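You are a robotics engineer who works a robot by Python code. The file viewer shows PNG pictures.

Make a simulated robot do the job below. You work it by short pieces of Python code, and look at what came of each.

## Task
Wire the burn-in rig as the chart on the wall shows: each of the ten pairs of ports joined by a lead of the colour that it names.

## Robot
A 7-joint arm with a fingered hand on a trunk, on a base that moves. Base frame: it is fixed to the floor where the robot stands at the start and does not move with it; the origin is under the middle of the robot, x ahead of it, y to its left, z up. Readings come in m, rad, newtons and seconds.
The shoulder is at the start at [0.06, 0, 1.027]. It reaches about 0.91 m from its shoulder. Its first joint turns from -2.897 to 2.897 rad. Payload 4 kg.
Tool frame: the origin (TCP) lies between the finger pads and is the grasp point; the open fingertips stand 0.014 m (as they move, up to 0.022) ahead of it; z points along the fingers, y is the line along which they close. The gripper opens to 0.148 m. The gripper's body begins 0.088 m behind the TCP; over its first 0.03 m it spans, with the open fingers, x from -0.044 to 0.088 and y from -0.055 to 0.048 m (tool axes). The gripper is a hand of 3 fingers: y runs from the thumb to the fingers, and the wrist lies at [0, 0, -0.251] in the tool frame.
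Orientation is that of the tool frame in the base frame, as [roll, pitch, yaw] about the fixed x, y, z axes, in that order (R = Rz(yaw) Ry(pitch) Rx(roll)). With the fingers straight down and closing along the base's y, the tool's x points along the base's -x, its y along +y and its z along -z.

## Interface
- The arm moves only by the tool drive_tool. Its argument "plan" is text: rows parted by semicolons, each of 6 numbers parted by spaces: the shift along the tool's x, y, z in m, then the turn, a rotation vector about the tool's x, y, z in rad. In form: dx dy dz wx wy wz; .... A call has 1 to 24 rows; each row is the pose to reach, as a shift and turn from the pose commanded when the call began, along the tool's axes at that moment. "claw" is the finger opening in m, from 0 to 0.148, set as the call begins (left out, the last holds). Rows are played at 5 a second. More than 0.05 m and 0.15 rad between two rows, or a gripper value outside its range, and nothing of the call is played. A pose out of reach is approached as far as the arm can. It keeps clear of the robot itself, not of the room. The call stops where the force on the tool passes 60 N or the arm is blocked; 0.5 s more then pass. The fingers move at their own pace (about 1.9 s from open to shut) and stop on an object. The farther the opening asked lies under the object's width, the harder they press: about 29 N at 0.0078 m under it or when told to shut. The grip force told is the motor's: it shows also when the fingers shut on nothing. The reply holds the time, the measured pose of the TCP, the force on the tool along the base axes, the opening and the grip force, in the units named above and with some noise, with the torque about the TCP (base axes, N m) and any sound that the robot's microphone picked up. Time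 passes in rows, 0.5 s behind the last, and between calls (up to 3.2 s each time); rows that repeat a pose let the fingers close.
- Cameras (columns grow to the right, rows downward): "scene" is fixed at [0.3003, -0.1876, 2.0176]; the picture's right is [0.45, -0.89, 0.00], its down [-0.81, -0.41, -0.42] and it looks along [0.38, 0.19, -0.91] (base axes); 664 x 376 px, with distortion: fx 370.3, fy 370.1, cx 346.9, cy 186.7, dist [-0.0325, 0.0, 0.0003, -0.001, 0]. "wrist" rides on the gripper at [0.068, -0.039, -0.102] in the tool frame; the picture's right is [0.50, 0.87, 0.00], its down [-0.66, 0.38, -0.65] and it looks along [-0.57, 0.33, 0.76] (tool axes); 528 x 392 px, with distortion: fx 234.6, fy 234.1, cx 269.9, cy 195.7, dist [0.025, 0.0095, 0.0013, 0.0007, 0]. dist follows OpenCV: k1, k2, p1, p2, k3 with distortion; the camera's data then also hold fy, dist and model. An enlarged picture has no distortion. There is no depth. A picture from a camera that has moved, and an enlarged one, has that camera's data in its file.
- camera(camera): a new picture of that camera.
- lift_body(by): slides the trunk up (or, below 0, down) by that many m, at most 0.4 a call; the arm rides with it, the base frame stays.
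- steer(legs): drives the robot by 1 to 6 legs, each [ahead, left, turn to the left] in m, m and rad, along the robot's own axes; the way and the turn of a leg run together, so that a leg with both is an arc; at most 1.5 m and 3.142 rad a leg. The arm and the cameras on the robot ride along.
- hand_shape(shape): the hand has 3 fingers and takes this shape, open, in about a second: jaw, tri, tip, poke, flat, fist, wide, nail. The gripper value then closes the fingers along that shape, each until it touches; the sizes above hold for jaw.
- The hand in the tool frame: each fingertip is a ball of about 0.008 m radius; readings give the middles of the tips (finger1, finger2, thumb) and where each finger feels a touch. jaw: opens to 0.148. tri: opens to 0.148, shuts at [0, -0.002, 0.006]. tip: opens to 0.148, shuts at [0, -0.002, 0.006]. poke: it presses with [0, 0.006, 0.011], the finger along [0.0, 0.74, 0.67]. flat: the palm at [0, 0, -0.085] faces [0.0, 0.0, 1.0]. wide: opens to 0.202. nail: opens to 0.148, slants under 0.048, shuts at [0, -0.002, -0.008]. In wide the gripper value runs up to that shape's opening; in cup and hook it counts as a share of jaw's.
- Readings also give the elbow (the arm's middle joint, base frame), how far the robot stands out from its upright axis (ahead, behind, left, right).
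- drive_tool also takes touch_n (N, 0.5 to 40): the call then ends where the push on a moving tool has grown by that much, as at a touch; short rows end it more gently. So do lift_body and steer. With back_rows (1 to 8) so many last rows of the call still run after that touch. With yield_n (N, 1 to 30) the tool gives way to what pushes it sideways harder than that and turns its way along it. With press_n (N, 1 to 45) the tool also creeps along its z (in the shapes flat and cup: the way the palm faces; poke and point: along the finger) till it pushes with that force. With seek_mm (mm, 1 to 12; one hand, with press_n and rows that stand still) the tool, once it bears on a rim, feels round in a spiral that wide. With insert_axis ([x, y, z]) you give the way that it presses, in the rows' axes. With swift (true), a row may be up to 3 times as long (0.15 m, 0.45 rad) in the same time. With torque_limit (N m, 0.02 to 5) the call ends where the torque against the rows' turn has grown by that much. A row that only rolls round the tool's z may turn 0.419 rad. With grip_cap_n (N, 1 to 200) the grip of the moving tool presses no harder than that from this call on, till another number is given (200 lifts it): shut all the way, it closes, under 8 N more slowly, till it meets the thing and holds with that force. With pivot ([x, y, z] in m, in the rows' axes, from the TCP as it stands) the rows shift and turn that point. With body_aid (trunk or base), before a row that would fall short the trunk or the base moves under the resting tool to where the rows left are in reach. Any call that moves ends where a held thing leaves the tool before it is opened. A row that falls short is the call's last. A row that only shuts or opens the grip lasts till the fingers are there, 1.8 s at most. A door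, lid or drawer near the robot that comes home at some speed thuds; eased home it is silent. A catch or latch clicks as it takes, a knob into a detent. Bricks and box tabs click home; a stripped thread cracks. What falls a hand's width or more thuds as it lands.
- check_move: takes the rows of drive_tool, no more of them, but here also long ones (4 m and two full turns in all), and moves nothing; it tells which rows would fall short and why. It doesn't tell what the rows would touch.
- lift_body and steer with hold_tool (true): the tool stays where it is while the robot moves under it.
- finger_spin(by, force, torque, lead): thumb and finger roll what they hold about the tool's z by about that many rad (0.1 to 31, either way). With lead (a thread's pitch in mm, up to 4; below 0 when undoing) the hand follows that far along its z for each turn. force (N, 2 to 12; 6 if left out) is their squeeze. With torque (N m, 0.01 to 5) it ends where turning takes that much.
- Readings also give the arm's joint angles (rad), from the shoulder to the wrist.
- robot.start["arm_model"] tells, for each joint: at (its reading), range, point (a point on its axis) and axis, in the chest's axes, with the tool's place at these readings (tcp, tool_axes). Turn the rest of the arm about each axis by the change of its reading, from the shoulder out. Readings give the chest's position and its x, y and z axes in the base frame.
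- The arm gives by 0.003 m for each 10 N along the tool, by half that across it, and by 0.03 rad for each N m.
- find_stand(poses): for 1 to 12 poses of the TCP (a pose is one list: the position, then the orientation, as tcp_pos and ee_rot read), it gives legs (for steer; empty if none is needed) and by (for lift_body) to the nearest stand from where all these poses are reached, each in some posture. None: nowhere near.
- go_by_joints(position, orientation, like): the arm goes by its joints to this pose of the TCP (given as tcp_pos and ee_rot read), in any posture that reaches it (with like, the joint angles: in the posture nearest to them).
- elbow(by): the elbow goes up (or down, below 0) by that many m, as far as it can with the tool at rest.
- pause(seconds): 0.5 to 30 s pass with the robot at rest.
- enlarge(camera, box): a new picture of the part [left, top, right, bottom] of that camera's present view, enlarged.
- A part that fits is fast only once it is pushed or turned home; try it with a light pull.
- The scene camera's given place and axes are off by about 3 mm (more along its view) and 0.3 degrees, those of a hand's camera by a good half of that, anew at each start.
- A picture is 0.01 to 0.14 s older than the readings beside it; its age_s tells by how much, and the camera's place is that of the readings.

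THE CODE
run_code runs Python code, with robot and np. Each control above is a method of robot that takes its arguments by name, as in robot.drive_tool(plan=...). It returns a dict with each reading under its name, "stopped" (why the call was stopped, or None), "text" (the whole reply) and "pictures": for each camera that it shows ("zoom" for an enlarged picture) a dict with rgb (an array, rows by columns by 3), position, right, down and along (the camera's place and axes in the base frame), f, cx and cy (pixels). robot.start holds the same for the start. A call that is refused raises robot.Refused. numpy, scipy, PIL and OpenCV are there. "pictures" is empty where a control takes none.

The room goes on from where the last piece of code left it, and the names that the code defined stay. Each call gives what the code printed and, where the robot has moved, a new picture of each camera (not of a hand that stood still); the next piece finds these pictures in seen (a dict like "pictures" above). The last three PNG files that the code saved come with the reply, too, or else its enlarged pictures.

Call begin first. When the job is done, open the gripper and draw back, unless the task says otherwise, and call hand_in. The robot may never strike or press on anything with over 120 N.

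Request:
begin()

```text
The code runs in /workdir/runs/start0.
time: 0.0
tcp_pos: [0.2559, -0.2219, 1.0958]
ee_rot: [-3.141, 0.0, -3.141]
contact_force: [-0.4, 0.8, -0.3]
wrist_torque: [-0.05, -0.01, -0.02]
width: 0.1479
finger_force: 0.1
shape: jaw
fingertips: [[0.0715, 0.0412, 0.0053], [-0.0715, 0.0408, 0.0066], [0.0004, -0.0819, 0.0058]]
joint angles: [0.314, -0.216, -0.443, 1.927, -0.093, 1.41, -2.306]
elbow: [0.0186, -0.0053, 1.3623]
trunk travel left (down, up): [-0.462, 0.128]
robot x, y, heading: [0.0025, -0.0014, 0.005]
stands out: [0.339, 0.285, 0.321, 0.314]
chest position: [0.0008, -0.0002, 1.0265]
chest axes: [[1.0, 0.0, 0.0], [0.0, 1.0, 0.0], [0.0, 0.0, 1.0]]
at 0 s; pictures: scene, wrist
```

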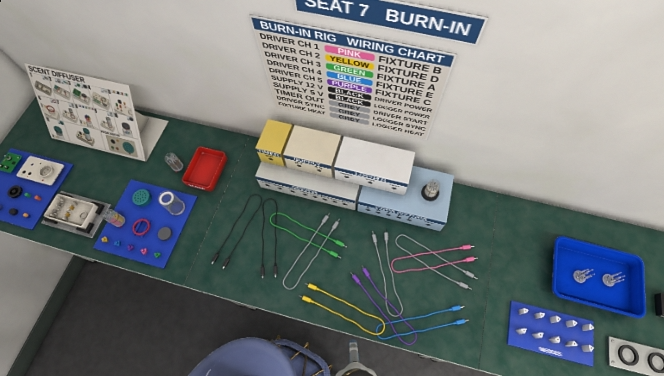

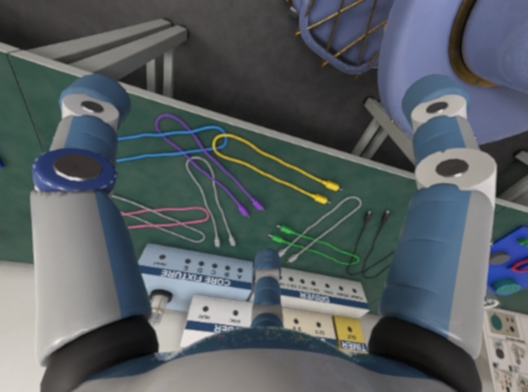

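```python
import json
print({k:(v if k!='pictures' else None) for k,v in robot.start.items()})
for k,p in robot.start['pictures'].items():
    print(k,{a:b for a,b in p.items() if a!='rgb'})
r=robot.enlarge(camera='scene',box=[240,0,480,140])
r=robot.enlarge(camera='scene',box=[245,110,465,240])
r=robot.enlarge(camera='scene',box=[200,180,490,360])
print({a:b for a,b in r['pictures']['zoom'].items() if a!='rgb'}, r['pictures']['zoom']['rgb'].shape)
```

```text
{'stopped': None, 'text': 'time: 0.0\ntcp_pos: [0.2559, -0.2219, 1.0958]\nee_rot: [-3.141, 0.0, -3.141]\ncontact_force: [-0.4, 0.8, -0.3]\nwrist_torque: [-0.05, -0.01, -0.02]\nwidth: 0.1479\nfinger_force: 0.1\nshape: jaw\nfingertips: [[0.0715, 0.0412, 0.0053], [-0.0715, 0.0408, 0.0066], [0.0004, -0.0819, 0.0058]]\njoint angles: [0.314, -0.216, -0.443, 1.927, -0.093, 1.41, -2.306]\nelbow: [0.0186, -0.0053, 1.3623]\ntrunk travel left (down, up): [-0.462, 0.128]\nrobot x, y, heading: [0.0025, -0.0014, 0.005]\nstands out: [0.339, 0.285, 0.321, 0.314]\nchest position: [0.0008, -0.0002, 1.0265]\nchest axes: [[1.0, 0.0, 0.0], [0.0, 1.0, 0.0], [0.0, 0.0, 1.0]]', 'time': 0.0, 'tcp_pos': [0.2559, -0.2219, 1.0958], 'ee_rot': [-3.141, 0.0, -3.141], 'contact_force': [-0.4, 0.8, -0.3], 'wrist_torque': [-0.05, -0.01, -0.02], 'width': 0.1479, 'finger_force': 0.1, 'shape': 'jaw', 'fingertips': [[0.0715, 0.0412, 0.0053], [-0.0715, 0.0408, 0.0066], [0.0004, -0.0819, 0.0058]], 'joint angles': [0.314, -0.216, -0.443, 1.927, -0.093, 1.41, -2.306], 'elbow': [0.0186, -0.0053, 1.3623], 'trunk travel left (down, up)': [-0.462, 0.128], 'robot x, y, heading': [0.0025, -0.0014, 0.005], 'stands out': [0.339, 0.285, 0.321, 0.314], 'chest position': [0.0008, -0.0002, 1.0265], 'chest axes': [[1.0, 0.0, 0.0], [0.0, 1.0, 0.0], [0.0, 0.0, 1.0]], 'pictures':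 None, 'arm_model': {'at': [0.31468, -0.2159, -0.44314, 1.92719, -0.0932, 1.41075, -2.30471], 'range': [[-2.86234, 2.86234], [-1.46608, 2.05949], [-2.56563, 2.56563], [0.03491, 2.56563], [-2.86234, 2.86234], [-2.00713, 2.00713], [-3.00197, 3.00197]], 'point': [[0.06, 0.0, -0.1617], [0.06, 0.0, 0.0002], [0.0395, 0.0067, 0.0988], [0.0173, -0.0026, 0.336], [0.0951, -0.0774, 0.3554], [0.2563, -0.2228, 0.3204], [0.2563, -0.2228, 0.2504]], 'axis': [[0.0, 0.0, -1.0], [0.3096, 0.9509, 0.0], [-0.2037, 0.0663, 0.9768], [0.6779, 0.7294, 0.0919], [0.733, -0.6612, -0.1594], [0.6698, 0.7425, 0.0], [0.0, -0.0001, -1.0]], 'slides': [False, False, False, False, False, False, False], 'tcp': [0.2564, -0.2228, 0.0697], 'tool_axes': [[-1.0, 0.0, 0.0], [0.0, 1.0, -0.0001], [0.0, -0.0001, -1.0]]}}
scene {'position': array([ 0.3003, -0.1876,  2.0176]), 'right': array([ 0.4477, -0.8942,  0.    ]), 'down': array([-0.8106, -0.4059, -0.4222]), 'along': array([ 0.3775,  0.189 , -0.9065]), 'f': 370.3, 'cx': 346.9, 'cy': 186.7, 'fy': 370.1, 'dist': array([-0.0325,  0.    ,  0.0003, -0.001 ,  0.    ]), 'model': 'radial', 'age_s': 0.068}
wrist {'position': array([ 0.1895, -0.2619,  1.1966]), 'right': array([-5.005e-01,  8.657e-01, -6.000e-04]), 'down': array([0.6552, 0.3792, 0.6533]), 'along': array([ 0.5659,  0.3266, -0.757 ]), 'f': 234.6, 'cx': 269.9, 'cy': 195.7, 'fy': 234.1, 'dist': array([0.025 , 0.0095, 0.0013, 0.0007, 0.    ]), 'model': 'radial', 'age_s': 0.071}
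{'position': array([ 0.3003, -0.1876,  2.0176]), 'right': array([ 0.4477, -0.8942,  0.    ]), 'down': array([-0.8106, -0.4059, -0.4222]), 'along': array([ 0.3775,  0.189 , -0.9065]), 'f': 764.9, 'cx': 335.4, 'cy': 13.9, 'age_s': 0.068} (377, 664, 3)
at 0 s; pictures: 002_zoom.png, 003_zoom.png, 004_zoom.png
```

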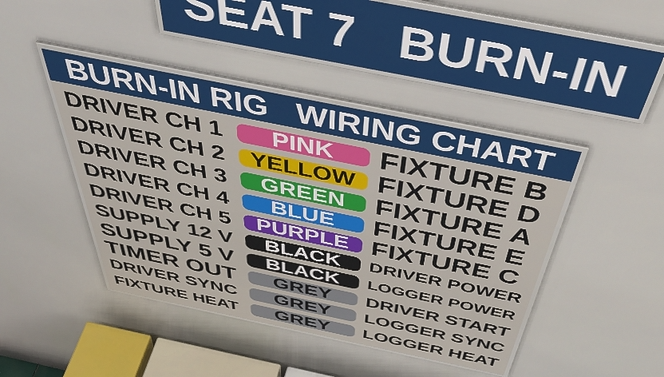

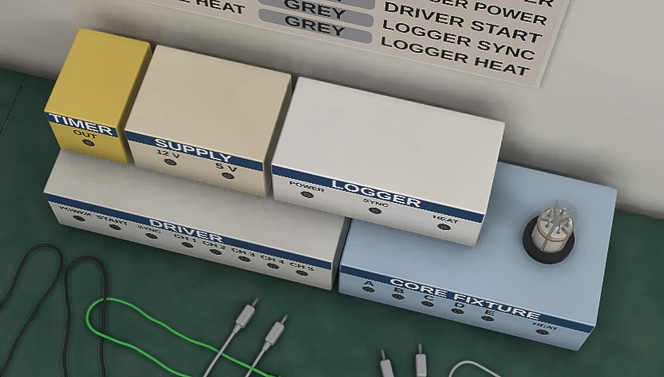

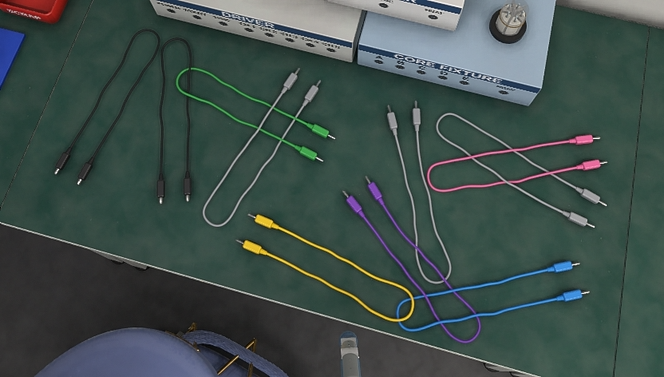

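```python
r=robot.enlarge(camera='scene',box=[250,140,360,215])
r=robot.enlarge(camera='scene',box=[340,160,450,235])
r=robot.enlarge(camera='scene',box=[300,205,410,280])
```

```text
at 0 s; pictures: 005_zoom.png, 006_zoom.png, 007_zoom.png
```

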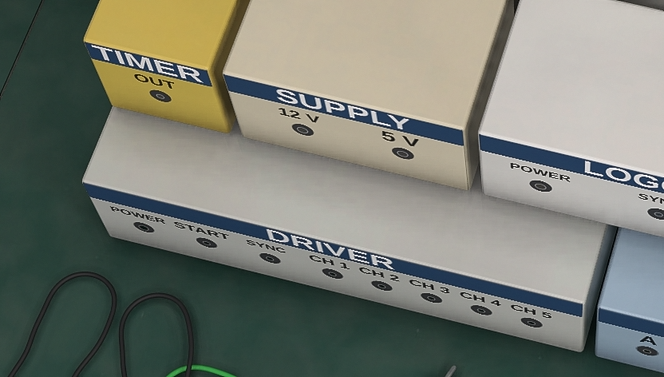

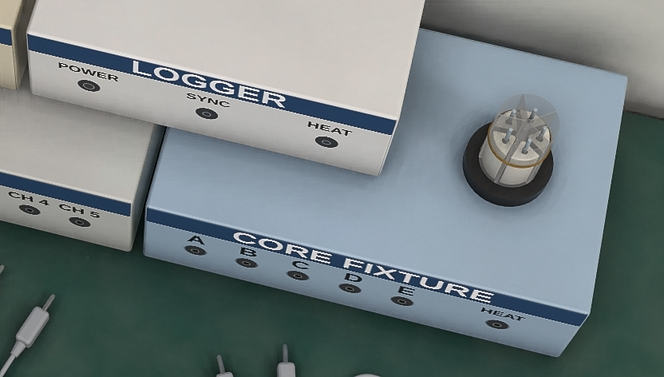

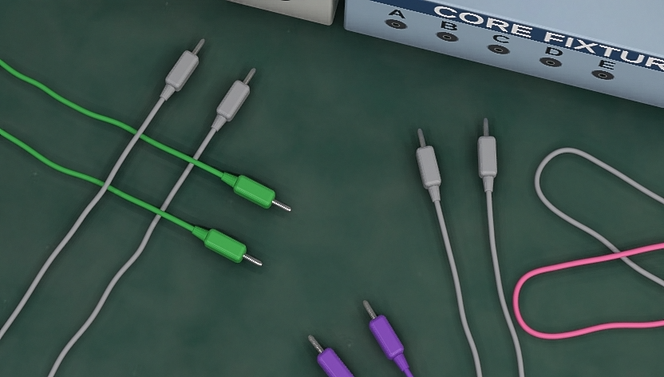

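```python
import cv2
from PIL import Image
from scipy.spatial.transform import Rotation as Rot
np.set_printoptions(precision=4,suppress=True,linewidth=150)
def Kof(p):
    return np.array([[p['f'],0,p['cx']],[0,p.get('fy',p['f']),p['cy']],[0,0,1.]]), np.array(p.get('dist',np.zeros(5)),float)
def Rc(p):
    R=np.array([p['right'],p['down'],p['along']],float)
    u,s,vt=np.linalg.svd(R); return u@vt
def ray(p,uv):
    K,d=Kof(p)
    n=cv2.undistortPoints(np.array([[uv]],float),K,d)[0,0]
    v=Rc(p).T@np.array([n[0],n[1],1.]); return np.array(p['position'],float), v/np.linalg.norm(v)
def proj(p,X):
    K,d=Kof(p); X=np.atleast_2d(X).astype(float)
    Xc=(Rc(p)@(X-p['position']).T).T
    return cv2.projectPoints(Xc,np.zeros(3),np.zeros(3),K,d)[0][:,0]
def onplane(p,uv,val,ax=2):
    o,v=ray(p,uv); return o+v*(val-o[ax])/v[ax]
def tri(obs):
    A=np.zeros((3,3));b=np.zeros(3);rs=[]
    for p,uv in obs:
        o,v=ray(p,uv);M=np.eye(3)-np.outer(v,v);A+=M;b+=M@o;rs.append((o,M))
    X=np.linalg.solve(A,b)
    return X,[float(np.linalg.norm(M@(X-o))) for o,M in rs]
def zoom(cam,box):
    return robot.enlarge(camera=cam,box=[int(b) for b in box])['pictures']['zoom']
def save(img,name):
    Image.fromarray(np.asarray(img).astype(np.uint8)).save(name)
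S0=robot.start['pictures']['scene'];W0=robot.start['pictures']['wrist']
zs=zoom('scene',[245,110,465,240])
zw=zoom('wrist',[130,220,380,392])
zw2=zoom('wrist',[110,100,410,300])
print(zw['rgb'].shape)
```

```text
(393, 528, 3)
at 0 s; pictures: 008_zoom.png, 009_zoom.png, 010_zoom.png
```

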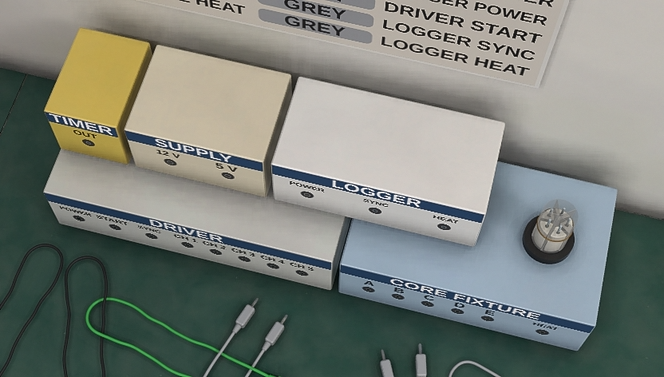

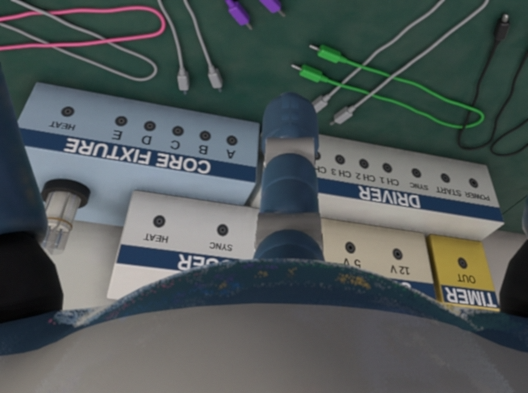

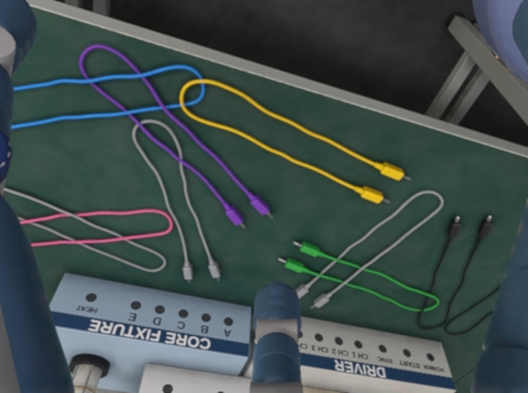

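```python
pairs={'A':((368,289),(232,141)),'B':((398,297),(205,136)),'C':((427,304),(178,131)),'D':((457,311),(150,126)),'E':((488,318),(121,121)),'FHEAT':((542,332),(68,111)),
'LHEAT':((444,227),(159,221)),'LSYNC':((375,210),(222,229)),'5V':((228,176),(350,247)),'12V':((170,162),(398,254)),'OUT':((89,142),(462,263)),
'DPOWER':((79,218),(473,183)),'START':((115,227),(445,178)),'DSYNC':((151,235),(416,173)),'CH1':((187,244),(386,167)),'CH2':((216,251),(364,163)),'CH3':((244,258),(340,160)),
'greyplug1':((245,316),(320,103)),'greyplug2':((274,333),(343,116))}
del pairs['greyplug1'],pairs['greyplug2']
P0={}
for k,(a,b) in pairs.items():
    X,res=tri([(zs,a),(zw,b)]);P0[k]=X;print(k,X,np.round(res,4))
zs2=zoom('scene',[200,180,490,360])
for k,(a,b) in {'yel1':((264,221),(390,172)),'yel2':((252,247),(371,194)),'pur1':((354,204),(260,206)),'pur2':((374,191),(234,217)),'gr1':((320,131),(296,266)),'gr2':((308,153),(310,249)),'gy1':((392,119),(214,270)),'gy2':((416,116),(188,271))}.items():
    X,res=tri([(zs2,a),(zw2,b)]);print(k,X,np.round(res,4))
```

```text
A [ 0.7459 -0.0408  0.8328] [0.0032 0.0032]
B [ 0.7527 -0.0768  0.8328] [0.0033 0.0033]
C [ 0.7606 -0.1112  0.832 ] [0.0032 0.0032]
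D [ 0.7688 -0.1464  0.8313] [0.0032 0.0032]
E [ 0.7775 -0.1822  0.8307] [0.0034 0.0034]
FHEAT [ 0.7904 -0.2457  0.8299] [0.0032 0.0032]
LHEAT [ 0.8193 -0.0963  0.9216] [0.0031 0.0031]
LSYNC [ 0.8041 -0.0177  0.9202] [0.0028 0.0028]
5V [0.7661 0.1526 0.9217] [0.0032 0.0032]
12V [0.7515 0.2215 0.9223] [0.0033 0.0033]
OUT [0.732  0.3195 0.9221] [0.0032 0.0032]
DPOWER [0.6707 0.3153 0.8328] [0.0029 0.0029]
START [0.6801 0.2696 0.8329] [0.003 0.003]
DSYNC [0.6909 0.2252 0.832 ] [0.0029 0.0029]
CH1 [0.7012 0.1803 0.8302] [0.0024 0.0024]
CH2 [0.7079 0.1453 0.8307] [0.0037 0.0037]
CH3 [0.7146 0.1097 0.8329] [0.0032 0.0032]
yel1 [0.429  0.0229 0.7644] [0.0178 0.0178]
yel2 [ 0.4005 -0.0113  0.8456] [0.0111 0.0111]
pur1 [ 0.5229 -0.105   0.8045] [0.0034 0.0034]
pur2 [ 0.5556 -0.1251  0.806 ] [0.0025 0.0025]
gr1 [ 0.603  -0.0032  0.8055] [0.0043 0.0043]
gr2 [ 0.5628 -0.003   0.8028] [0.0033 0.0033]
gy1 [ 0.677  -0.1005  0.8003] [0.0027 0.0027]
gy2 [ 0.6998 -0.1335  0.7996] [0.0029 0.0029]
at 0 s; pictures: 011_zoom.png
```

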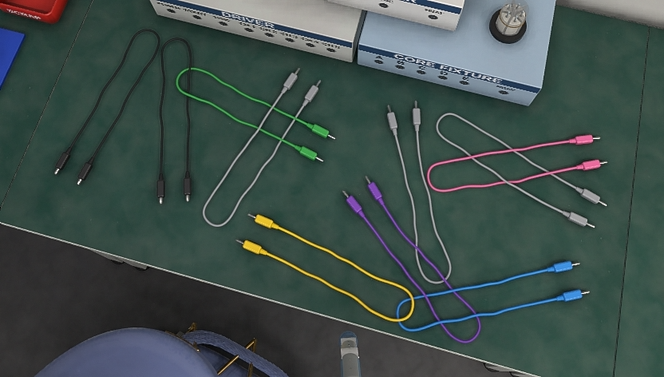

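```python
th=np.radians(12.1)
N=np.array([np.cos(th),np.sin(th),0]);U=np.array([-np.sin(th),np.cos(th),0]);Z=np.array([0,0,1.])
RB=np.array([N,U,Z])
def toB(X): return np.asarray(X)@RB.T
def frB(X): return np.asarray(X)@RB
for k,X in P0.items(): print(k,toB(X))
for uv in [(0,232),(200,293),(400,352)]:
    print('edge',toB(onplane(S0,uv,0.797)))
def topview(p,n0,n1,u0,u1,z,res=0.001):
    ns=np.arange(n1,n0,-res);us=np.arange(u1,u0,-res)
    nn,uu=np.meshgrid(ns,us,indexing='ij')
    X=frB(np.stack([nn,uu,np.full_like(nn,z)],-1).reshape(-1,3))
    K,d=Kof(p);Xc=(Rc(p)@(X-p['position']).T).T
    x=Xc[:,0]/Xc[:,2];y=Xc[:,1]/Xc[:,2];r2=x*x+y*y
    k=1+d[0]*r2+d[1]*r2*r2
    xd=x*k+2*d[2]*x*y+d[3]*(r2+2*x*x);yd=y*k+d[2]*(r2+2*y*y)+2*d[3]*x*y
    mx=(K[0,0]*xd+K[0,2]).reshape(nn.shape).astype(np.float32);my=(K[1,1]*yd+K[1,2]).reshape(nn.shape).astype(np.float32)
    mx[(Xc[:,2]<=0).reshape(nn.shape)]=-1
    return cv2.remap(np.ascontiguousarray(p['rgb']),mx,my,cv2.INTER_CUBIC)
def grid(img,n0,n1,u0,u1,res,step=0.1):
    img=img.copy()
    for n in np.arange(np.ceil(n0/step)*step,n1,step):
        y=int(round((n1-n)/res));cv2.line(img,(0,y),(12,y),(255,255,0),1);cv2.putText(img,'%.2f'%n,(14,y+4),0,0.4,(255,255,0),1)
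    for u in np.arange(np.ceil(u0/step)*step,u1,step):
        x=int(round((u1-u)/res));cv2.line(img,(x,0),(x,12),(255,255,0),1);cv2.putText(img,'%.2f'%u,(x-14,24),0,0.4,(255,255,0),1)
    return img
save(grid(topview(zs2,0.25,0.8,-0.62,0.42,0.802),0.25,0.8,-0.62,0.42,0.001),'top.png')
```

```text
A [ 0.7208 -0.1963  0.8328]
B [ 0.7199 -0.2329  0.8328]
C [ 0.7204 -0.2682  0.832 ]
D [ 0.7211 -0.3043  0.8313]
E [ 0.722  -0.3411  0.8307]
FHEAT [ 0.7213 -0.4059  0.8299]
LHEAT [ 0.7809 -0.2659  0.9216]
LSYNC [ 0.7825 -0.1858  0.9202]
5V [ 0.7811 -0.0114  0.9217]
12V [0.7812 0.059  0.9223]
OUT [0.7827 0.159  0.9221]
DPOWER [0.7219 0.1677 0.8328]
START [0.7215 0.1211 0.8329]
DSYNC [0.7228 0.0754 0.832 ]
CH1 [0.7234 0.0293 0.8302]
CH2 [ 0.7226 -0.0064  0.8307]
CH3 [ 0.7217 -0.0425  0.8329]
edge [0.3271 1.0383 0.797 ]
edge [0.3196 0.2598 0.797 ]
edge [ 0.3101 -0.3983  0.797 ]
at 0 s; pictures: top.png
```

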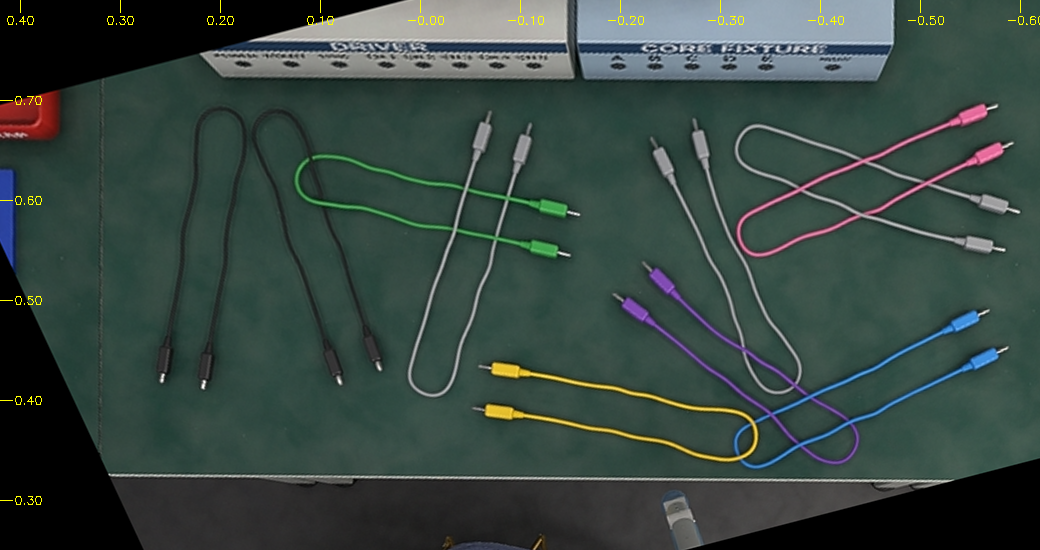

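```python
a=zoom('scene',[345,290,445,350])
b=zoom('scene',[380,222,490,292])
c=zoom('scene',[240,185,350,260])
```

```text
at 0 s; pictures: 012_zoom.png, 013_zoom.png, 014_zoom.png
```

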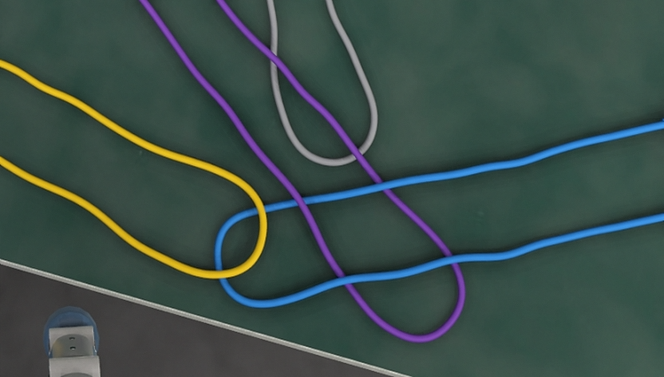

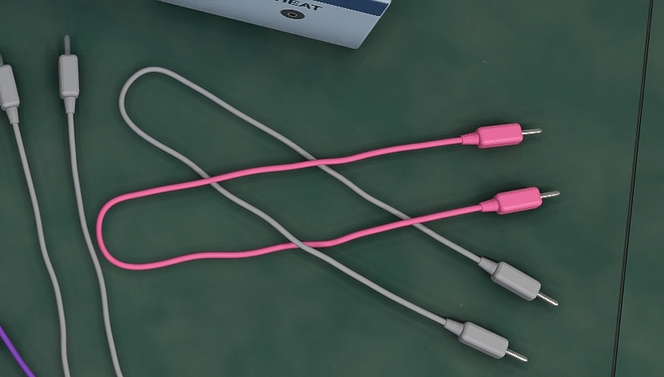

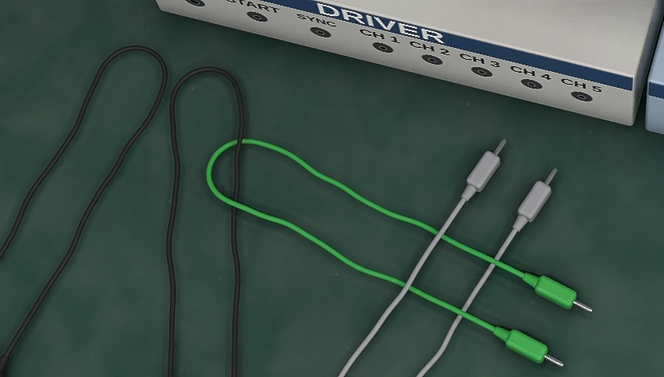

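```python
ST={'r':robot.start}
def Rof(r): return Rot.from_euler('xyz',r['ee_rot']).as_matrix()
def upd(r):
    if 'tcp_pos' in r: ST['r']=r
    return r
def cur():
    r=ST['r'];return np.array(r['tcp_pos']),Rof(r)
def brief(r):
    p=np.array(r['tcp_pos']);R=Rof(r)
    print('t=%.0f'%r['time'],'B',toB(p),'F',np.round(toB(np.array(r['contact_force'])),1),'w',r['width'],'ff',r['finger_force'],'stop:',r['stopped'])
def rows_to(p0,R0,wps,ds=0.04,da=0.13):
    rows=[];pp,Rp=p0,R0
    for p,R in wps:
        rv=Rot.from_matrix(Rp.T@R).as_rotvec()
        n=max(1,int(np.ceil(max(np.linalg.norm(p-pp)/ds,np.linalg.norm(rv)/da))))
        for i in range(1,n+1):
            s=i/n;rows.append((pp+(p-pp)*s,Rp@Rot.from_rotvec(rv*s).as_matrix()))
        pp,Rp=p,R
    return rows
def plan_of(p0,R0,rows):
    return '; '.join(' '.join('%.5f'%v for v in np.r_[R0.T@(p-p0),Rot.from_matrix(R0.T@R).as_rotvec()]) for p,R in rows)
def chk(wps):
    p0,R0=cur();r=robot.check_move(plan=plan_of(p0,R0,wps));print(r['text']);return r
def go(wps,ds=0.04,da=0.13,quiet=False,**kw):
    p0,R0=cur()
    if isinstance(wps,tuple): wps=[wps]
    rows=rows_to(p0,R0,wps,ds,da)
    while rows:
        part,rows=rows[:24],rows[24:]
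        r=upd(robot.drive_tool(plan=plan_of(p0,R0,part),**kw))
        if r['stopped']: break
        p0,R0=part[-1]
    if not quiet: brief(r)
    return r
def hold(n=1,**kw):
    return upd(robot.drive_tool(plan='; '.join(['0 0 0 0 0 0']*n),**kw))
p,R=cur()
r=go((np.array([0.40,-0.15,1.22]),R))
print(r['text'])
r=upd(robot.hand_shape(shape='tip'));print(r['text'])
r=hold(2,claw=0.03);print(r['text'])
```

```text
t=2 B [ 0.3605 -0.2304  1.2187] F [-0.1 -0.4  0.3] w 0.1479 ff 0.1 stop: None
time: 1.9
tcp_pos: [0.4008, -0.1497, 1.2187]
ee_rot: [-3.141, 0.0, -3.141]
contact_force: [0.0, -0.4, 0.3]
wrist_torque: [-0.02, 0.02, 0.0]
width: 0.1479
finger_force: 0.1
shape: jaw
fingertips: [[0.0715, 0.0412, 0.0053], [-0.0715, 0.0408, 0.0066], [0.0004, -0.0819, 0.0058]]
joint angles: [0.176, 0.098, -0.272, 1.236, 0.026, 1.812, -2.012]
elbow: [0.1224, -0.0222, 1.3571]
joints allow a turn about the tool's z of: [5.061, -0.873]
trunk travel left (down, up): [-0.462, 0.128]
robot x, y, heading: [0.0025, -0.0014, 0.005]
stands out: [0.484, 0.285, 0.321, 0.261]
chest position: [0.0009, -0.0002, 1.0265]
chest axes: [[1.0, 0.0, -0.0002], [0.0, 1.0, 0.0], [0.0002, 0.0, 1.0]]
time: 2.8
tcp_pos: [0.4005, -0.1499, 1.2187]
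ee_rot: [-3.141, 0.0, -3.141]
contact_force: [0.0, -0.6, 0.1]
wrist_torque: [0.04, 0.02, 0.01]
width: 0.1479
finger_force: 0.0
shape: tip
fingertips: [[0.0715, 0.0412, 0.0053], [-0.0715, 0.0408, 0.0066], [0.0004, -0.0819, 0.0058]]
joint angles: [0.178, 0.098, -0.272, 1.237, 0.026, 1.812, -2.014]
elbow: [0.1224, -0.0222, 1.3571]
trunk travel left (down, up): [-0.462, 0.128]
robot x, y, heading: [0.0025, -0.0014, 0.005]
stands out: [0.484, 0.285, 0.321, 0.261]
chest position: [0.0008, -0.0002, 1.0265]
chest axes: [[1.0, 0.0, 0.0], [0.0, 1.0, 0.0], [0.0, 0.0, 1.0]]
time: 5.8
tcp_pos: [0.4005, -0.1499, 1.2187]
ee_rot: [-3.141, 0.0, -3.141]
contact_force: [0.2, -0.4, 0.1]
mean force: [-0.07, -0.15, -0.02]
wrist_torque: [0.03, 0.0, 0.0]
width: 0.0294
finger_force: 0.1
shape: tip
fingertips: [[0.019, 0.0109, 0.0062], [-0.0188, 0.0103, 0.0058], [-0.0002, -0.0235, 0.0062]]
joint angles: [0.178, 0.098, -0.272, 1.237, 0.026, 1.812, -2.014]
elbow: [0.1224, -0.0222, 1.3571]
joints allow a turn about the tool's z of: [5.061, -0.873]
trunk travel left (down, up): [-0.462, 0.128]
robot x, y, heading: [0.0025, -0.0014, 0.005]
stands out: [0.461, 0.285, 0.321, 0.261]
chest position: [0.0008, -0.0002, 1.0265]
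chest axes: [[1.0, 0.0, 0.0], [0.0, 1.0, 0.0], [0.0, 0.0, 1.0]]
at 6 s; pictures: scene, wrist
```

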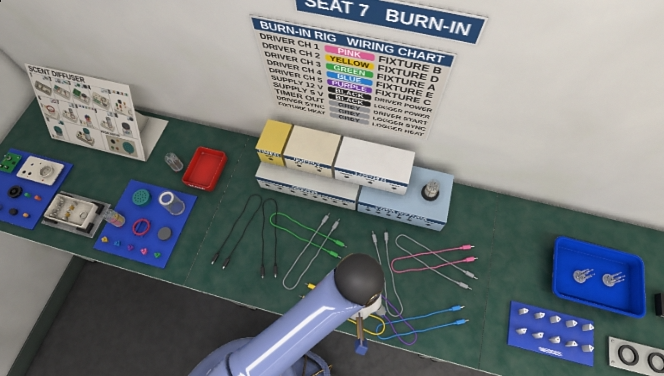

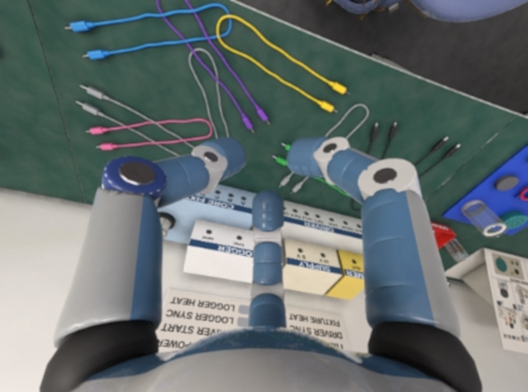

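```python
p,R=cur()
R1=Rot.from_rotvec([0,-np.radians(70),0]).as_matrix()@R
print(R1)
wp=[(np.array([0.60,-0.15,1.38]),R1)]
chk(wp)
r=go(wp,claw=0.014);print(r['text'])
uv=proj(S0,cur()[0])[0];print(uv)
z1=zoom('scene',[uv[0]-100,uv[1]-30,uv[0]+100,uv[1]+130])
```

```text
[[-0.342   0.0004  0.9397]
 [-0.0006  1.     -0.0006]
 [-0.9397 -0.0008 -0.342 ]]
every row is in reach
fingertips at the last pose, as now bent (base frame): [[0.599, -0.14, 1.362], [0.612, -0.14, 1.397], [0.606, -0.174, 1.38]]
t=8 B [ 0.5555 -0.2753  1.3819] F [-0.   0.9  0.3] w 0.0146 ff 0.0 stop: None
time: 8.2
tcp_pos: [0.6009, -0.1527, 1.3819]
ee_rot: [3.135, 1.22, 3.14]
contact_force: [-0.2, 0.9, 0.3]
wrist_torque: [0.02, -0.03, -0.02]
width: 0.0146
finger_force: 0.0
shape: tip
fingertips: [[0.0126, 0.0077, 0.0061], [-0.0124, 0.0083, 0.0059], [0.0, -0.0143, 0.0064]]
joint angles: [0.188, -0.014, -0.272, 1.37, 0.681, 0.726, -2.288]
elbow: [0.087, -0.0157, 1.3627]
joints allow a turn about the tool's z of: [5.236, -0.698]
trunk travel left (down, up): [-0.462, 0.128]
robot x, y, heading: [0.0025, -0.0014, 0.005]
stands out: [0.621, 0.285, 0.321, 0.261]
chest position: [0.0007, -0.0001, 1.0265]
chest axes: [[1.0, 0.0, 0.0001], [0.0, 1.0, -0.0001], [-0.0001, 0.0001, 1.0]]
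[401.805  192.3064]
at 8 s; pictures: scene, wrist, 021_zoom.png
```

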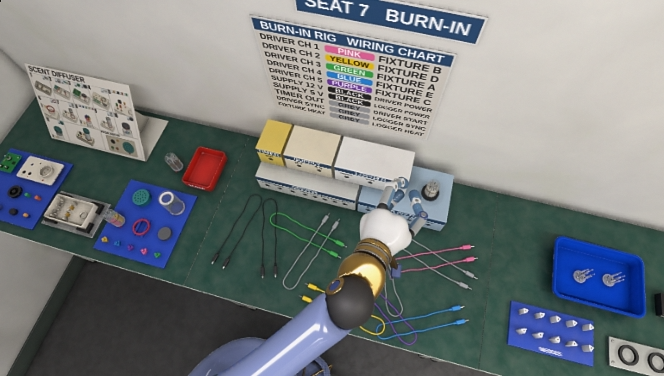

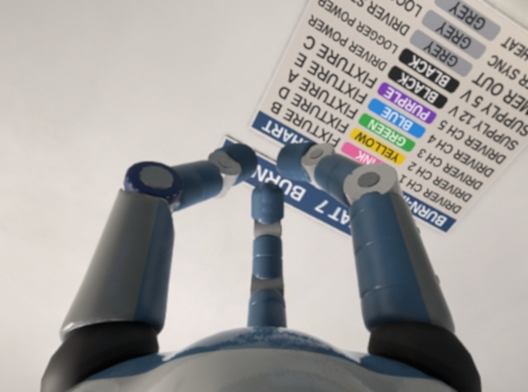

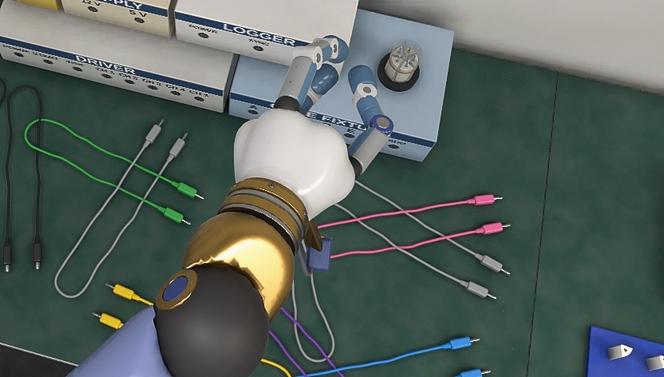

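```python
Rdown=np.array([[-1,0,0],[0,1,0],[0,0,-1.]])
R2=Rot.from_rotvec([0,-np.radians(113),0]).as_matrix()@Rdown
wp=[(np.array([0.58,-0.187,1.48]),R2)]
chk(wp)
r=go(wp)
uv=proj(S0,cur()[0])[0];print(uv)
ims=[];ZH={}
for sh in ['tip','nail','jaw']:
    upd(robot.hand_shape(shape=sh))
    r=hold(2,claw=0.014);print(sh,r['fingertips'],r['width'])
    z1=zoom('scene',[uv[0]-90,uv[1]-25,uv[0]+60,uv[1]+100]);ZH[sh]=(z1,r)
    # tool y-z plane view
    p,R=cur()
    ys=np.arange(-0.09,0.09,0.0004);zs_=np.arange(0.03,-0.15,-0.0004)
    zz,yy=np.meshgrid(zs_,ys,indexing='ij')
    X=p+yy[...,None]*R[:,1]+zz[...,None]*R[:,2]
    q=proj(z1,X.reshape(-1,3)).reshape(*yy.shape,2).astype(np.float32)
    im=cv2.remap(np.ascontiguousarray(z1['rgb']),q[...,0],q[...,1],cv2.INTER_CUBIC)
    for v in np.arange(-0.08,0.081,0.02):
        x=int((v+0.09)/0.0004);cv2.line(im,(x,0),(x,449),(255,0,0) if abs(v)<1e-6 else (255,255,0),1)
    for v in np.arange(-0.14,0.021,0.02):
        y=int((0.03-v)/0.0004);cv2.line(im,(0,y),(449,y),(255,0,0) if abs(v)<1e-6 else (255,255,0),1)
    ims.append(im)
save(np.hstack(ims),'prof.png')
```

```text
every row is in reach
fingertips at the last pose, as now bent (base frame): [[0.589, -0.177, 1.47], [0.579, -0.177, 1.494], [0.584, -0.2, 1.482]]
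t=11 B [ 0.5255 -0.3017  1.4815] F [-0.5 -0.5 -0.5] w 0.0146 ff 0.1 stop: None
[422.8238 187.2207]
tip [[0.0128, 0.0078, 0.0066], [-0.013, 0.0071, 0.0063], [0.0, -0.0156, 0.0059]] 0.0139
nail [[0.0132, 0.0083, -0.0079], [-0.013, 0.0078, -0.0081], [-0.0001, -0.0146, -0.0083]] 0.0136
jaw [[0.0116, 0.0062, 0.0049], [-0.0111, 0.0054, 0.0044], [0.0009, -0.0142, 0.0065]] 0.0123
at 23 s; pictures: scene, wrist, prof.png
```

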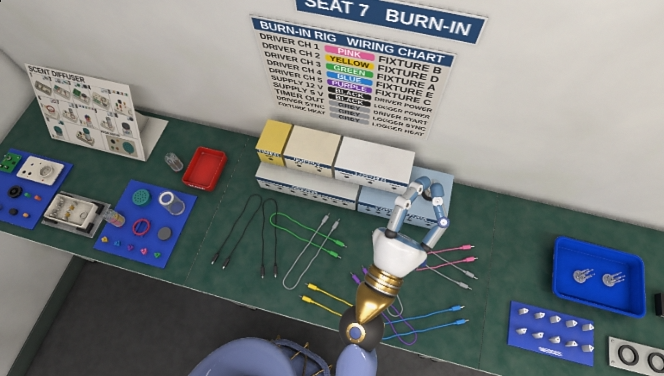

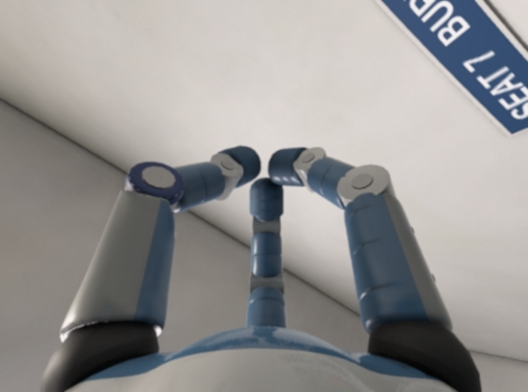

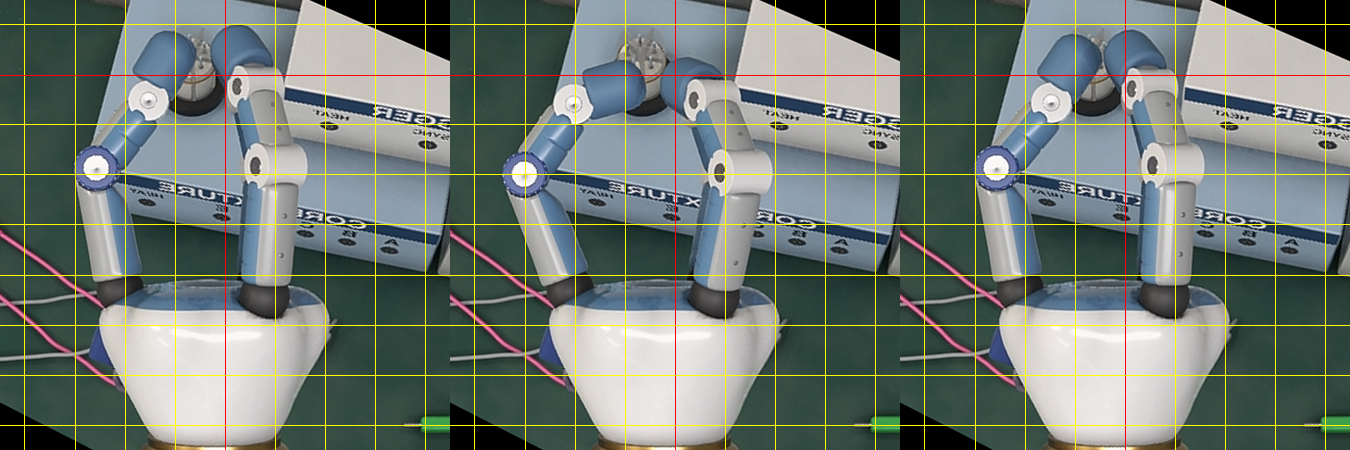

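```python
import time
AM=robot.start['arm_model']
Q0=np.array(AM['at']);QR=np.array(AM['range']);PT=np.array(AM['point']);AX=np.array(AM['axis']);AX/=np.linalg.norm(AX,axis=1)[:,None]
T0=np.array(AM['tcp']);R0t=np.array(AM['tool_axes']).T
def rod(a,t):
    K=np.array([[0,-a[2],a[1]],[a[2],0,-a[0]],[-a[1],a[0],0]]);return np.eye(3)+np.sin(t)*K+(1-np.cos(t))*K@K
def fk(q):
    R=np.eye(3);t=np.zeros(3);pts=[];axs=[]
    for i in range(7):
        pts.append(R@PT[i]+t);axs.append(R@AX[i])
        Ri=rod(AX[i],q[i]-Q0[i]);t=t+R@(PT[i]-Ri@PT[i]);R=R@Ri
    return R@T0+t,R@R0t,np.array(pts),np.array(axs)
def chest(r=None):
    r=r or ST['r'];return np.array(r['chest position']),np.array(r['chest axes']).T
r=ST['r'];c,Cm=chest();p,R,pts,axs=fk(np.array(r['joint angles']))
print(c+Cm@p,r['tcp_pos'],Rot.from_matrix(Cm@R@Rof(r).T).as_rotvec(),c+Cm@pts[3],r['elbow'])
print(fk(np.zeros(7))[2],fk(np.zeros(7))[3],fk(np.zeros(7))[0])
print(r['text'])
# noise of readings
rs=[robot.camera(camera='wrist') for i in range(6)]
print(rs[0].keys())
for x in rs: print(x['pictures']['wrist']['position'],x['pictures']['wrist']['along'],x.get('tcp_pos'),x.get('time'))
```

```text
[ 0.5793 -0.1854  1.4804] [0.5771, -0.1849, 1.4814] [ 0.0014  0.0012 -0.0001] [ 0.0594 -0.2541  1.2509] [0.0586, -0.2519, 1.2472]
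[[ 0.06    0.     -0.1617]
 [ 0.06    0.      0.0002]
 [ 0.0601  0.      0.1011]
 [ 0.0966 -0.      0.3367]
 [ 0.0601 -0.0001  0.4401]
 [ 0.06   -0.0001  0.66  ]
 [ 0.06   -0.0001  0.73  ]] [[ 0.      0.     -1.    ]
 [ 0.0001  1.      0.    ]
 [ 0.     -0.      1.    ]
 [ 0.      1.      0.0001]
 [-0.     -0.0001  1.    ]
 [ 0.0001  1.      0.0001]
 [-0.0001 -0.0002  1.    ]] [ 0.06   -0.0002  0.9107]
time: 22.8
tcp_pos: [0.5771, -0.1849, 1.4814]
ee_rot: [-0.013, 1.169, -0.019]
contact_force: [-0.6, 0.0, -0.2]
mean force: [-0.01, 0.03, 0.17]
wrist_torque: [0.02, 0.01, 0.02]
width: 0.0123
finger_force: 0.1
shape: jaw
fingertips: [[0.0116, 0.0062, 0.0049], [-0.0111, 0.0054, 0.0044], [0.0009, -0.0142, 0.0065]]
joint angles: [-1.442, -0.901, -1.023, 1.689, 0.525, -0.314, -3.009]
elbow: [0.0586, -0.2519, 1.2472]
joints allow a turn about the tool's z of: [6.283, -2.269]
trunk travel left (down, up): [-0.462, 0.128]
robot x, y, heading: [0.0025, -0.0014, 0.005]
stands out: [0.599, 0.285, 0.321, 0.332]
chest position: [0.0008, -0.0002, 1.0268]
chest axes: [[1.0, 0.0, 0.0], [0.0, 1.0, 0.0], [0.0, 0.0, 1.0]]
dict_keys(['stopped', 'text', 'taken', 'pictures'])
[ 0.5103 -0.2241  1.3779] [0.4774 0.3288 0.8147] None None
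[ 0.5103 -0.2241  1.3779] [0.4774 0.3288 0.8147] None None
[ 0.5103 -0.2241  1.3779] [0.4774 0.3288 0.8147] None None
[ 0.5103 -0.2241  1.3779] [0.4774 0.3288 0.8147] None None
[ 0.5103 -0.2241  1.3779] [0.4774 0.3288 0.8147] None None
[ 0.5103 -0.2241  1.3779] [0.4774 0.3288 0.8147] None None
at 23 s; pictures: none, as the robot has not moved
```

```python
TT=np.array([np.cos(np.pi/6),np.sin(np.pi/6),0]);SS=np.array([-np.sin(np.pi/6),np.cos(np.pi/6),0]);ZZ=np.array([0,0,1.])
MT=np.array([TT,SS,ZZ]).T
def hvec(yaw): # yaw in bench frame, deg, 0 = into the boxes, + = left
    a=np.radians(yaw);return np.cos(a)*N+np.sin(a)*U
def Rgrip(yaw,phi,roll=0):
    h=hvec(yaw);f=np.radians(phi)
    z=h*np.sin(f)-Z*np.cos(f);t=h*np.cos(f)+Z*np.sin(f);s=np.cross(z,t)
    return rod(h,np.radians(roll))@np.array([t,s,z]).T@MT.T
PIN=-TT*0.0173/2+ZZ*0.006
def gpose(Bp,yaw,phi,roll=0):
    R=Rgrip(yaw,phi,roll);return frB(np.array(Bp,float))-R@PIN,R
def ik(p,R,q,c=None,Cm=None,it=150,qref=None):
    if c is None: c,Cm=chest()
    p=Cm.T@(p-c);R=Cm.T@R;q=np.array(q,float)
    for k in range(it):
        pp,RR,pts,axs=fk(q)
        e=np.r_[p-pp,0.3*Rot.from_matrix(R@RR.T).as_rotvec()]
        J=np.vstack([np.cross(axs,pp-pts).T,0.3*axs.T])
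        Ji=J.T@np.linalg.inv(J@J.T+1e-4*np.eye(6))
        dq=Ji@e
        if k<it-30:
            mid=QR.mean(1);hw=(QR[:,1]-QR[:,0])/2;x=(q-mid)/hw
            g=-0.3*x**7-np.array([0,0,0.03,0,0,0,0])*q
            dq+=(np.eye(7)-Ji@J)@g
        m=np.abs(dq).max()
        if m>0.25:dq*=0.25/m
        q=np.clip(q+dq,QR[:,0],QR[:,1])
        if k>=it-30 and np.linalg.norm(e)<1e-5:break
    return q,np.linalg.norm(e)
qn=np.array([0,0.1,0,1.6,0,0.6,-1.0])
for sgn in [1,-1]:
    qn[6]=sgn
    print(ik(*gpose([0.6,-0.08,0.95],0,50),qn))
PORT={k:toB(v) for k,v in P0.items()}
PORT['CH4']=np.array([0.722,-0.0785,0.832]);PORT['CH5']=np.array([0.722,-0.1145,0.832]);PORT['LPOWER']=np.array([0.782,-0.106,0.922])
qn=ik(*gpose([0.6,-0.08,0.95],0,50),qn)[0]
for k,b in PORT.items():
    q,e=ik(*gpose(b-[0.02,0,0],0,50),qn);print(k,np.round(q,2),round(e,4))
```

```text
(array([ 0.5151,  0.2951,  0.6021,  2.187 , -0.021 , -0.151 ,  0.8486]), np.float64(1.4227104981680682e-06))
(array([ 0.6561,  0.3306,  0.7676,  2.187 ,  0.319 , -0.1598,  0.4767]), np.float64(1.4618723340565451e-06))
A [ 0.59  0.87  0.57  1.72 -0.09 -0.14  0.56] 0.0
B [ 0.69  0.92  0.64  1.65 -0.06 -0.07  0.44] 0.0
C [ 0.76  0.98  0.69  1.57  0.   -0.    0.29] 0.0
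D [0.8  1.03 0.7  1.48 0.11 0.08 0.13] 0.0
E [ 0.81  1.07  0.67  1.36  0.24  0.17 -0.04] 0.0
FHEAT [ 0.77  1.13  0.52  1.12  0.48  0.38 -0.24] 0.0
LHEAT [0.44 0.85 0.33 1.28 0.55 0.3  0.05] 0.0
LSYNC [0.32 0.77 0.33 1.44 0.52 0.15 0.17] 0.0
5V [-0.24  0.67 -0.04  1.59  0.77  0.02  0.29] 0.0
12V [-0.58  0.7  -0.33  1.56  0.93  0.06  0.35] 0.0
OUT [-0.38  0.76  0.24  1.44  1.77 -0.38 -0.64] 0.0
DPOWER [-0.54  0.78  0.06  1.72  1.02 -0.37  0.27] 0.0
START [-0.43  0.75  0.09  1.79  0.81 -0.36  0.41] 0.0
DSYNC [-0.3   0.74  0.13  1.83  0.62 -0.35  0.51] 0.0
CH1 [-0.17  0.73  0.18  1.85  0.43 -0.34  0.6 ] 0.0
CH2 [-0.06  0.73  0.22  1.86  0.3  -0.33  0.65] 0.0
CH3 [ 0.06  0.73  0.26  1.86  0.18 -0.31  0.69] 0.0
CH4 [ 0.18  0.75  0.32  1.84  0.08 -0.29  0.71] 0.0
CH5 [ 0.31  0.77  0.39  1.82 -0.01 -0.25  0.7 ] 0.0
LPOWER [0.12 0.7  0.22 1.54 0.56 0.06 0.28] 0.0
at 23 s; pictures: none, as the robot has not moved
```

```python
r=upd(robot.hand_shape(shape='tri'))
r=upd(robot.lift_body(by=0.09));brief(r)
def eul(R): return [float(x) for x in Rot.from_matrix(R).as_euler('xyz')]
def goj(pose,like=None):
    p,R=pose
    kw={} if like is None else {'like':[float(x) for x in like]}
    r=upd(robot.go_by_joints(position=[float(x) for x in p],orientation=eul(R),**kw));brief(r);print(np.array(r['joint angles']));return r
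pose=gpose([0.60,-0.08,1.15],0,35)
q,e=ik(*pose,[0,0.2,0,1.7,0,0.3,1.0]);print(q,e)
r=goj(pose,q)
r=go(gpose([0.60,-0.08,0.93],0,50),claw=0.06);print(r['text'])
```

```text
t=25 B [ 0.5269 -0.3031  1.57  ] F [-0.2  0.8  0.8] w 0.1482 ff 0.1 stop: None
[-0.0198  0.1655  0.025   1.7573  0.1588  0.6208  0.7783] 1.5278070361113817e-07
t=29 B [ 0.6032 -0.0784  1.1608] F [-0.3 -0.4  0.8] w 0.1482 ff 0.1 stop: None
[-0.106  0.161 -0.065  1.761  0.176  0.621  0.771]
t=31 B [ 0.6013 -0.0804  0.9382] F [ 0.1  0.7 -0.6] w 0.0689 ff 7.0 stop: None
time: 31.1
tcp_pos: [0.6048, 0.0474, 0.9382]
ee_rot: [2.602, -0.726, 0.947]
contact_force: [0.0, 0.7, -0.6]
wrist_torque: [-0.01, -0.03, 0.01]
width: 0.0689
finger_force: 7.0
shape: tri
fingertips: [[0.034, 0.0197, 0.0054], [-0.0336, 0.0207, 0.0058], [0.0005, -0.0459, 0.0064]]
joint angles: [0.625, 0.686, 0.749, 2.225, 0.269, -0.494, 0.332]
elbow: [0.2656, -0.1171, 1.3599]
joints allow a turn about the tool's z of: [4.189, -6.109]
trunk travel left (down, up): [-0.552, 0.038]
robot x, y, heading: [0.0025, -0.0014, 0.005]
stands out: [0.645, 0.285, 0.321, 0.261]
chest position: [-0.0009, 0.001, 1.1162]
chest axes: [[1.0, 0.0, 0.0001], [0.0, 1.0, 0.0001], [-0.0001, -0.0001, 1.0]]
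at 31 s; pictures: scene, wrist
```

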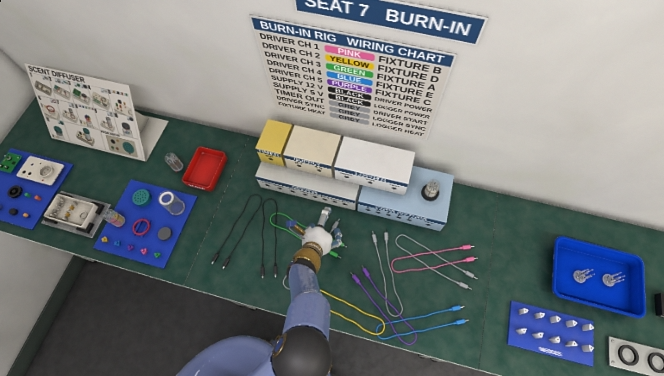

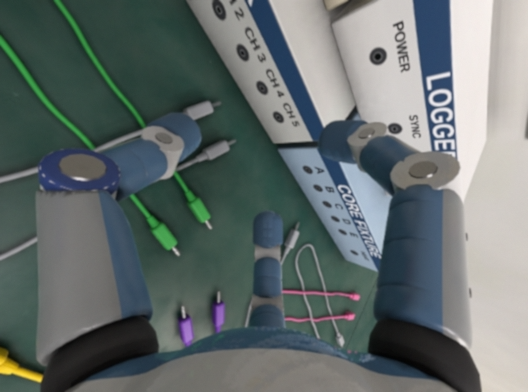

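```python
r=go(gpose([0.655,-0.10,0.86],0,50),claw=0.06)
r=hold(2)
W=r['pictures']['wrist']
def zat(cam,p,X,hw):
    uv=proj(p,X)[0];H,Wd=p['rgb'].shape[:2];hh=hw*H/Wd
    l=min(max(uv[0]-hw,0),Wd-2*hw);t=min(max(uv[1]-hh,0),H-2*hh)
    return zoom(cam,[round(l),round(t),round(l+2*hw),round(t+2*hh)])
a=zat('wrist',W,frB(PORT['CH4']),44)
b=zat('wrist',W,frB([0.65,-0.102,0.802]),44)
```

```text
t=32 B [ 0.6569 -0.1008  0.8707] F [ 0.4 -0.5  0.2] w 0.0602 ff 0.0 stop: None
Traceback (most recent call last):
  File "code13", line 4, in <module>
    W=r['pictures']['wrist']
      ~~~~~~~~~~~~~^^^^^^^^^
KeyError: 'wrist'
at 33 s; pictures: scene, wrist
```

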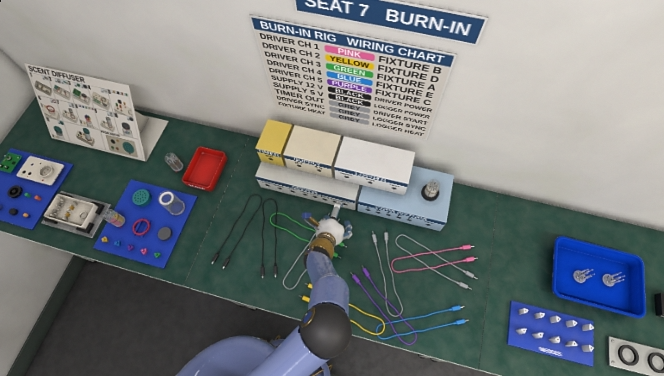

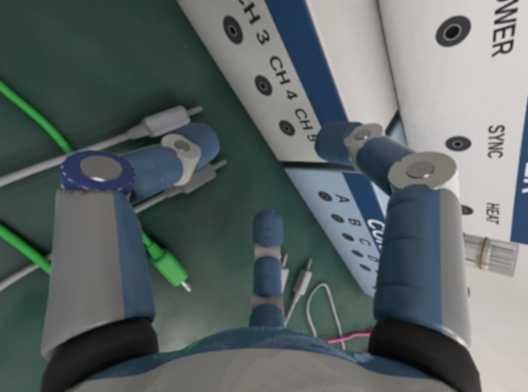

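```python
def cam(c='wrist'): return robot.camera(camera=c)['pictures'][c]
def zat(c,p,X,hw):
    uv=proj(p,X)[0];H,Wd=p['rgb'].shape[:2];hh=hw*H/Wd
    l=min(max(uv[0]-hw,0),Wd-2*hw);t=min(max(uv[1]-hh,0),H-2*hh)
    return zoom(c,[round(l),round(t),round(l+2*hw),round(t+2*hh)])
t0=time.time();W=cam();print(time.time()-t0)
a=zat('wrist',W,frB(PORT['CH4']),44);print(time.time()-t0)
b=zat('wrist',W,frB([0.665,-0.063,0.802]),50)
c=zat('wrist',W,frB(PORT['LPOWER']),44)
print({k:v for k,v in a.items() if k!='rgb'},{k:v for k,v in W.items() if k!='rgb'})
print(ST['r']['text'])
```

```text
0.5858554840087891
0.9662978649139404
{'position': array([0.5978, 0.095 , 0.9662]), 'right': array([ 0.6485, -0.3741,  0.6629]), 'down': array([-0.592 , -0.7954,  0.1302]), 'along': array([ 0.4786, -0.4769, -0.7373]), 'f': 1409.9, 'cx': 269.4, 'cy': 823.5, 'age_s': 0.081} {'position': array([0.5978, 0.095 , 0.9662]), 'right': array([ 0.6485, -0.3741,  0.6629]), 'down': array([-0.592 , -0.7954,  0.1302]), 'along': array([ 0.4786, -0.4769, -0.7373]), 'f': 234.6, 'cx': 269.9, 'cy': 195.7, 'fy': 234.1, 'dist': array([0.025 , 0.0095, 0.0013, 0.0007, 0.    ]), 'model': 'radial', 'age_s': 0.081}
time: 32.7
tcp_pos: [0.6634, 0.0392, 0.8711]
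ee_rot: [2.607, -0.726, 0.94]
contact_force: [-0.5, -0.2, -0.2]
mean force: [-0.21, 0.11, -0.17]
wrist_torque: [-0.02, -0.01, -0.02]
width: 0.0602
finger_force: 0.1
shape: tri
fingertips: [[0.033, 0.0191, 0.0066], [-0.033, 0.0189, 0.0061], [0.0004, -0.0381, 0.0062]]
joint angles: [0.529, 0.941, 0.644, 1.981, 0.211, -0.499, 0.278]
elbow: [0.3218, -0.1293, 1.2913]
joints allow a turn about the tool's z of: [4.363, -6.109]
trunk travel left (down, up): [-0.552, 0.038]
robot x, y, heading: [0.0025, -0.0014, 0.005]
stands out: [0.702, 0.285, 0.321, 0.261]
chest position: [-0.0007, 0.0012, 1.1162]
chest axes: [[1.0, 0.0, -0.0001], [0.0, 1.0, 0.0], [0.0001, 0.0, 1.0]]
at 33 s; pictures: 050_zoom.png, 051_zoom.png, 052_zoom.png
```

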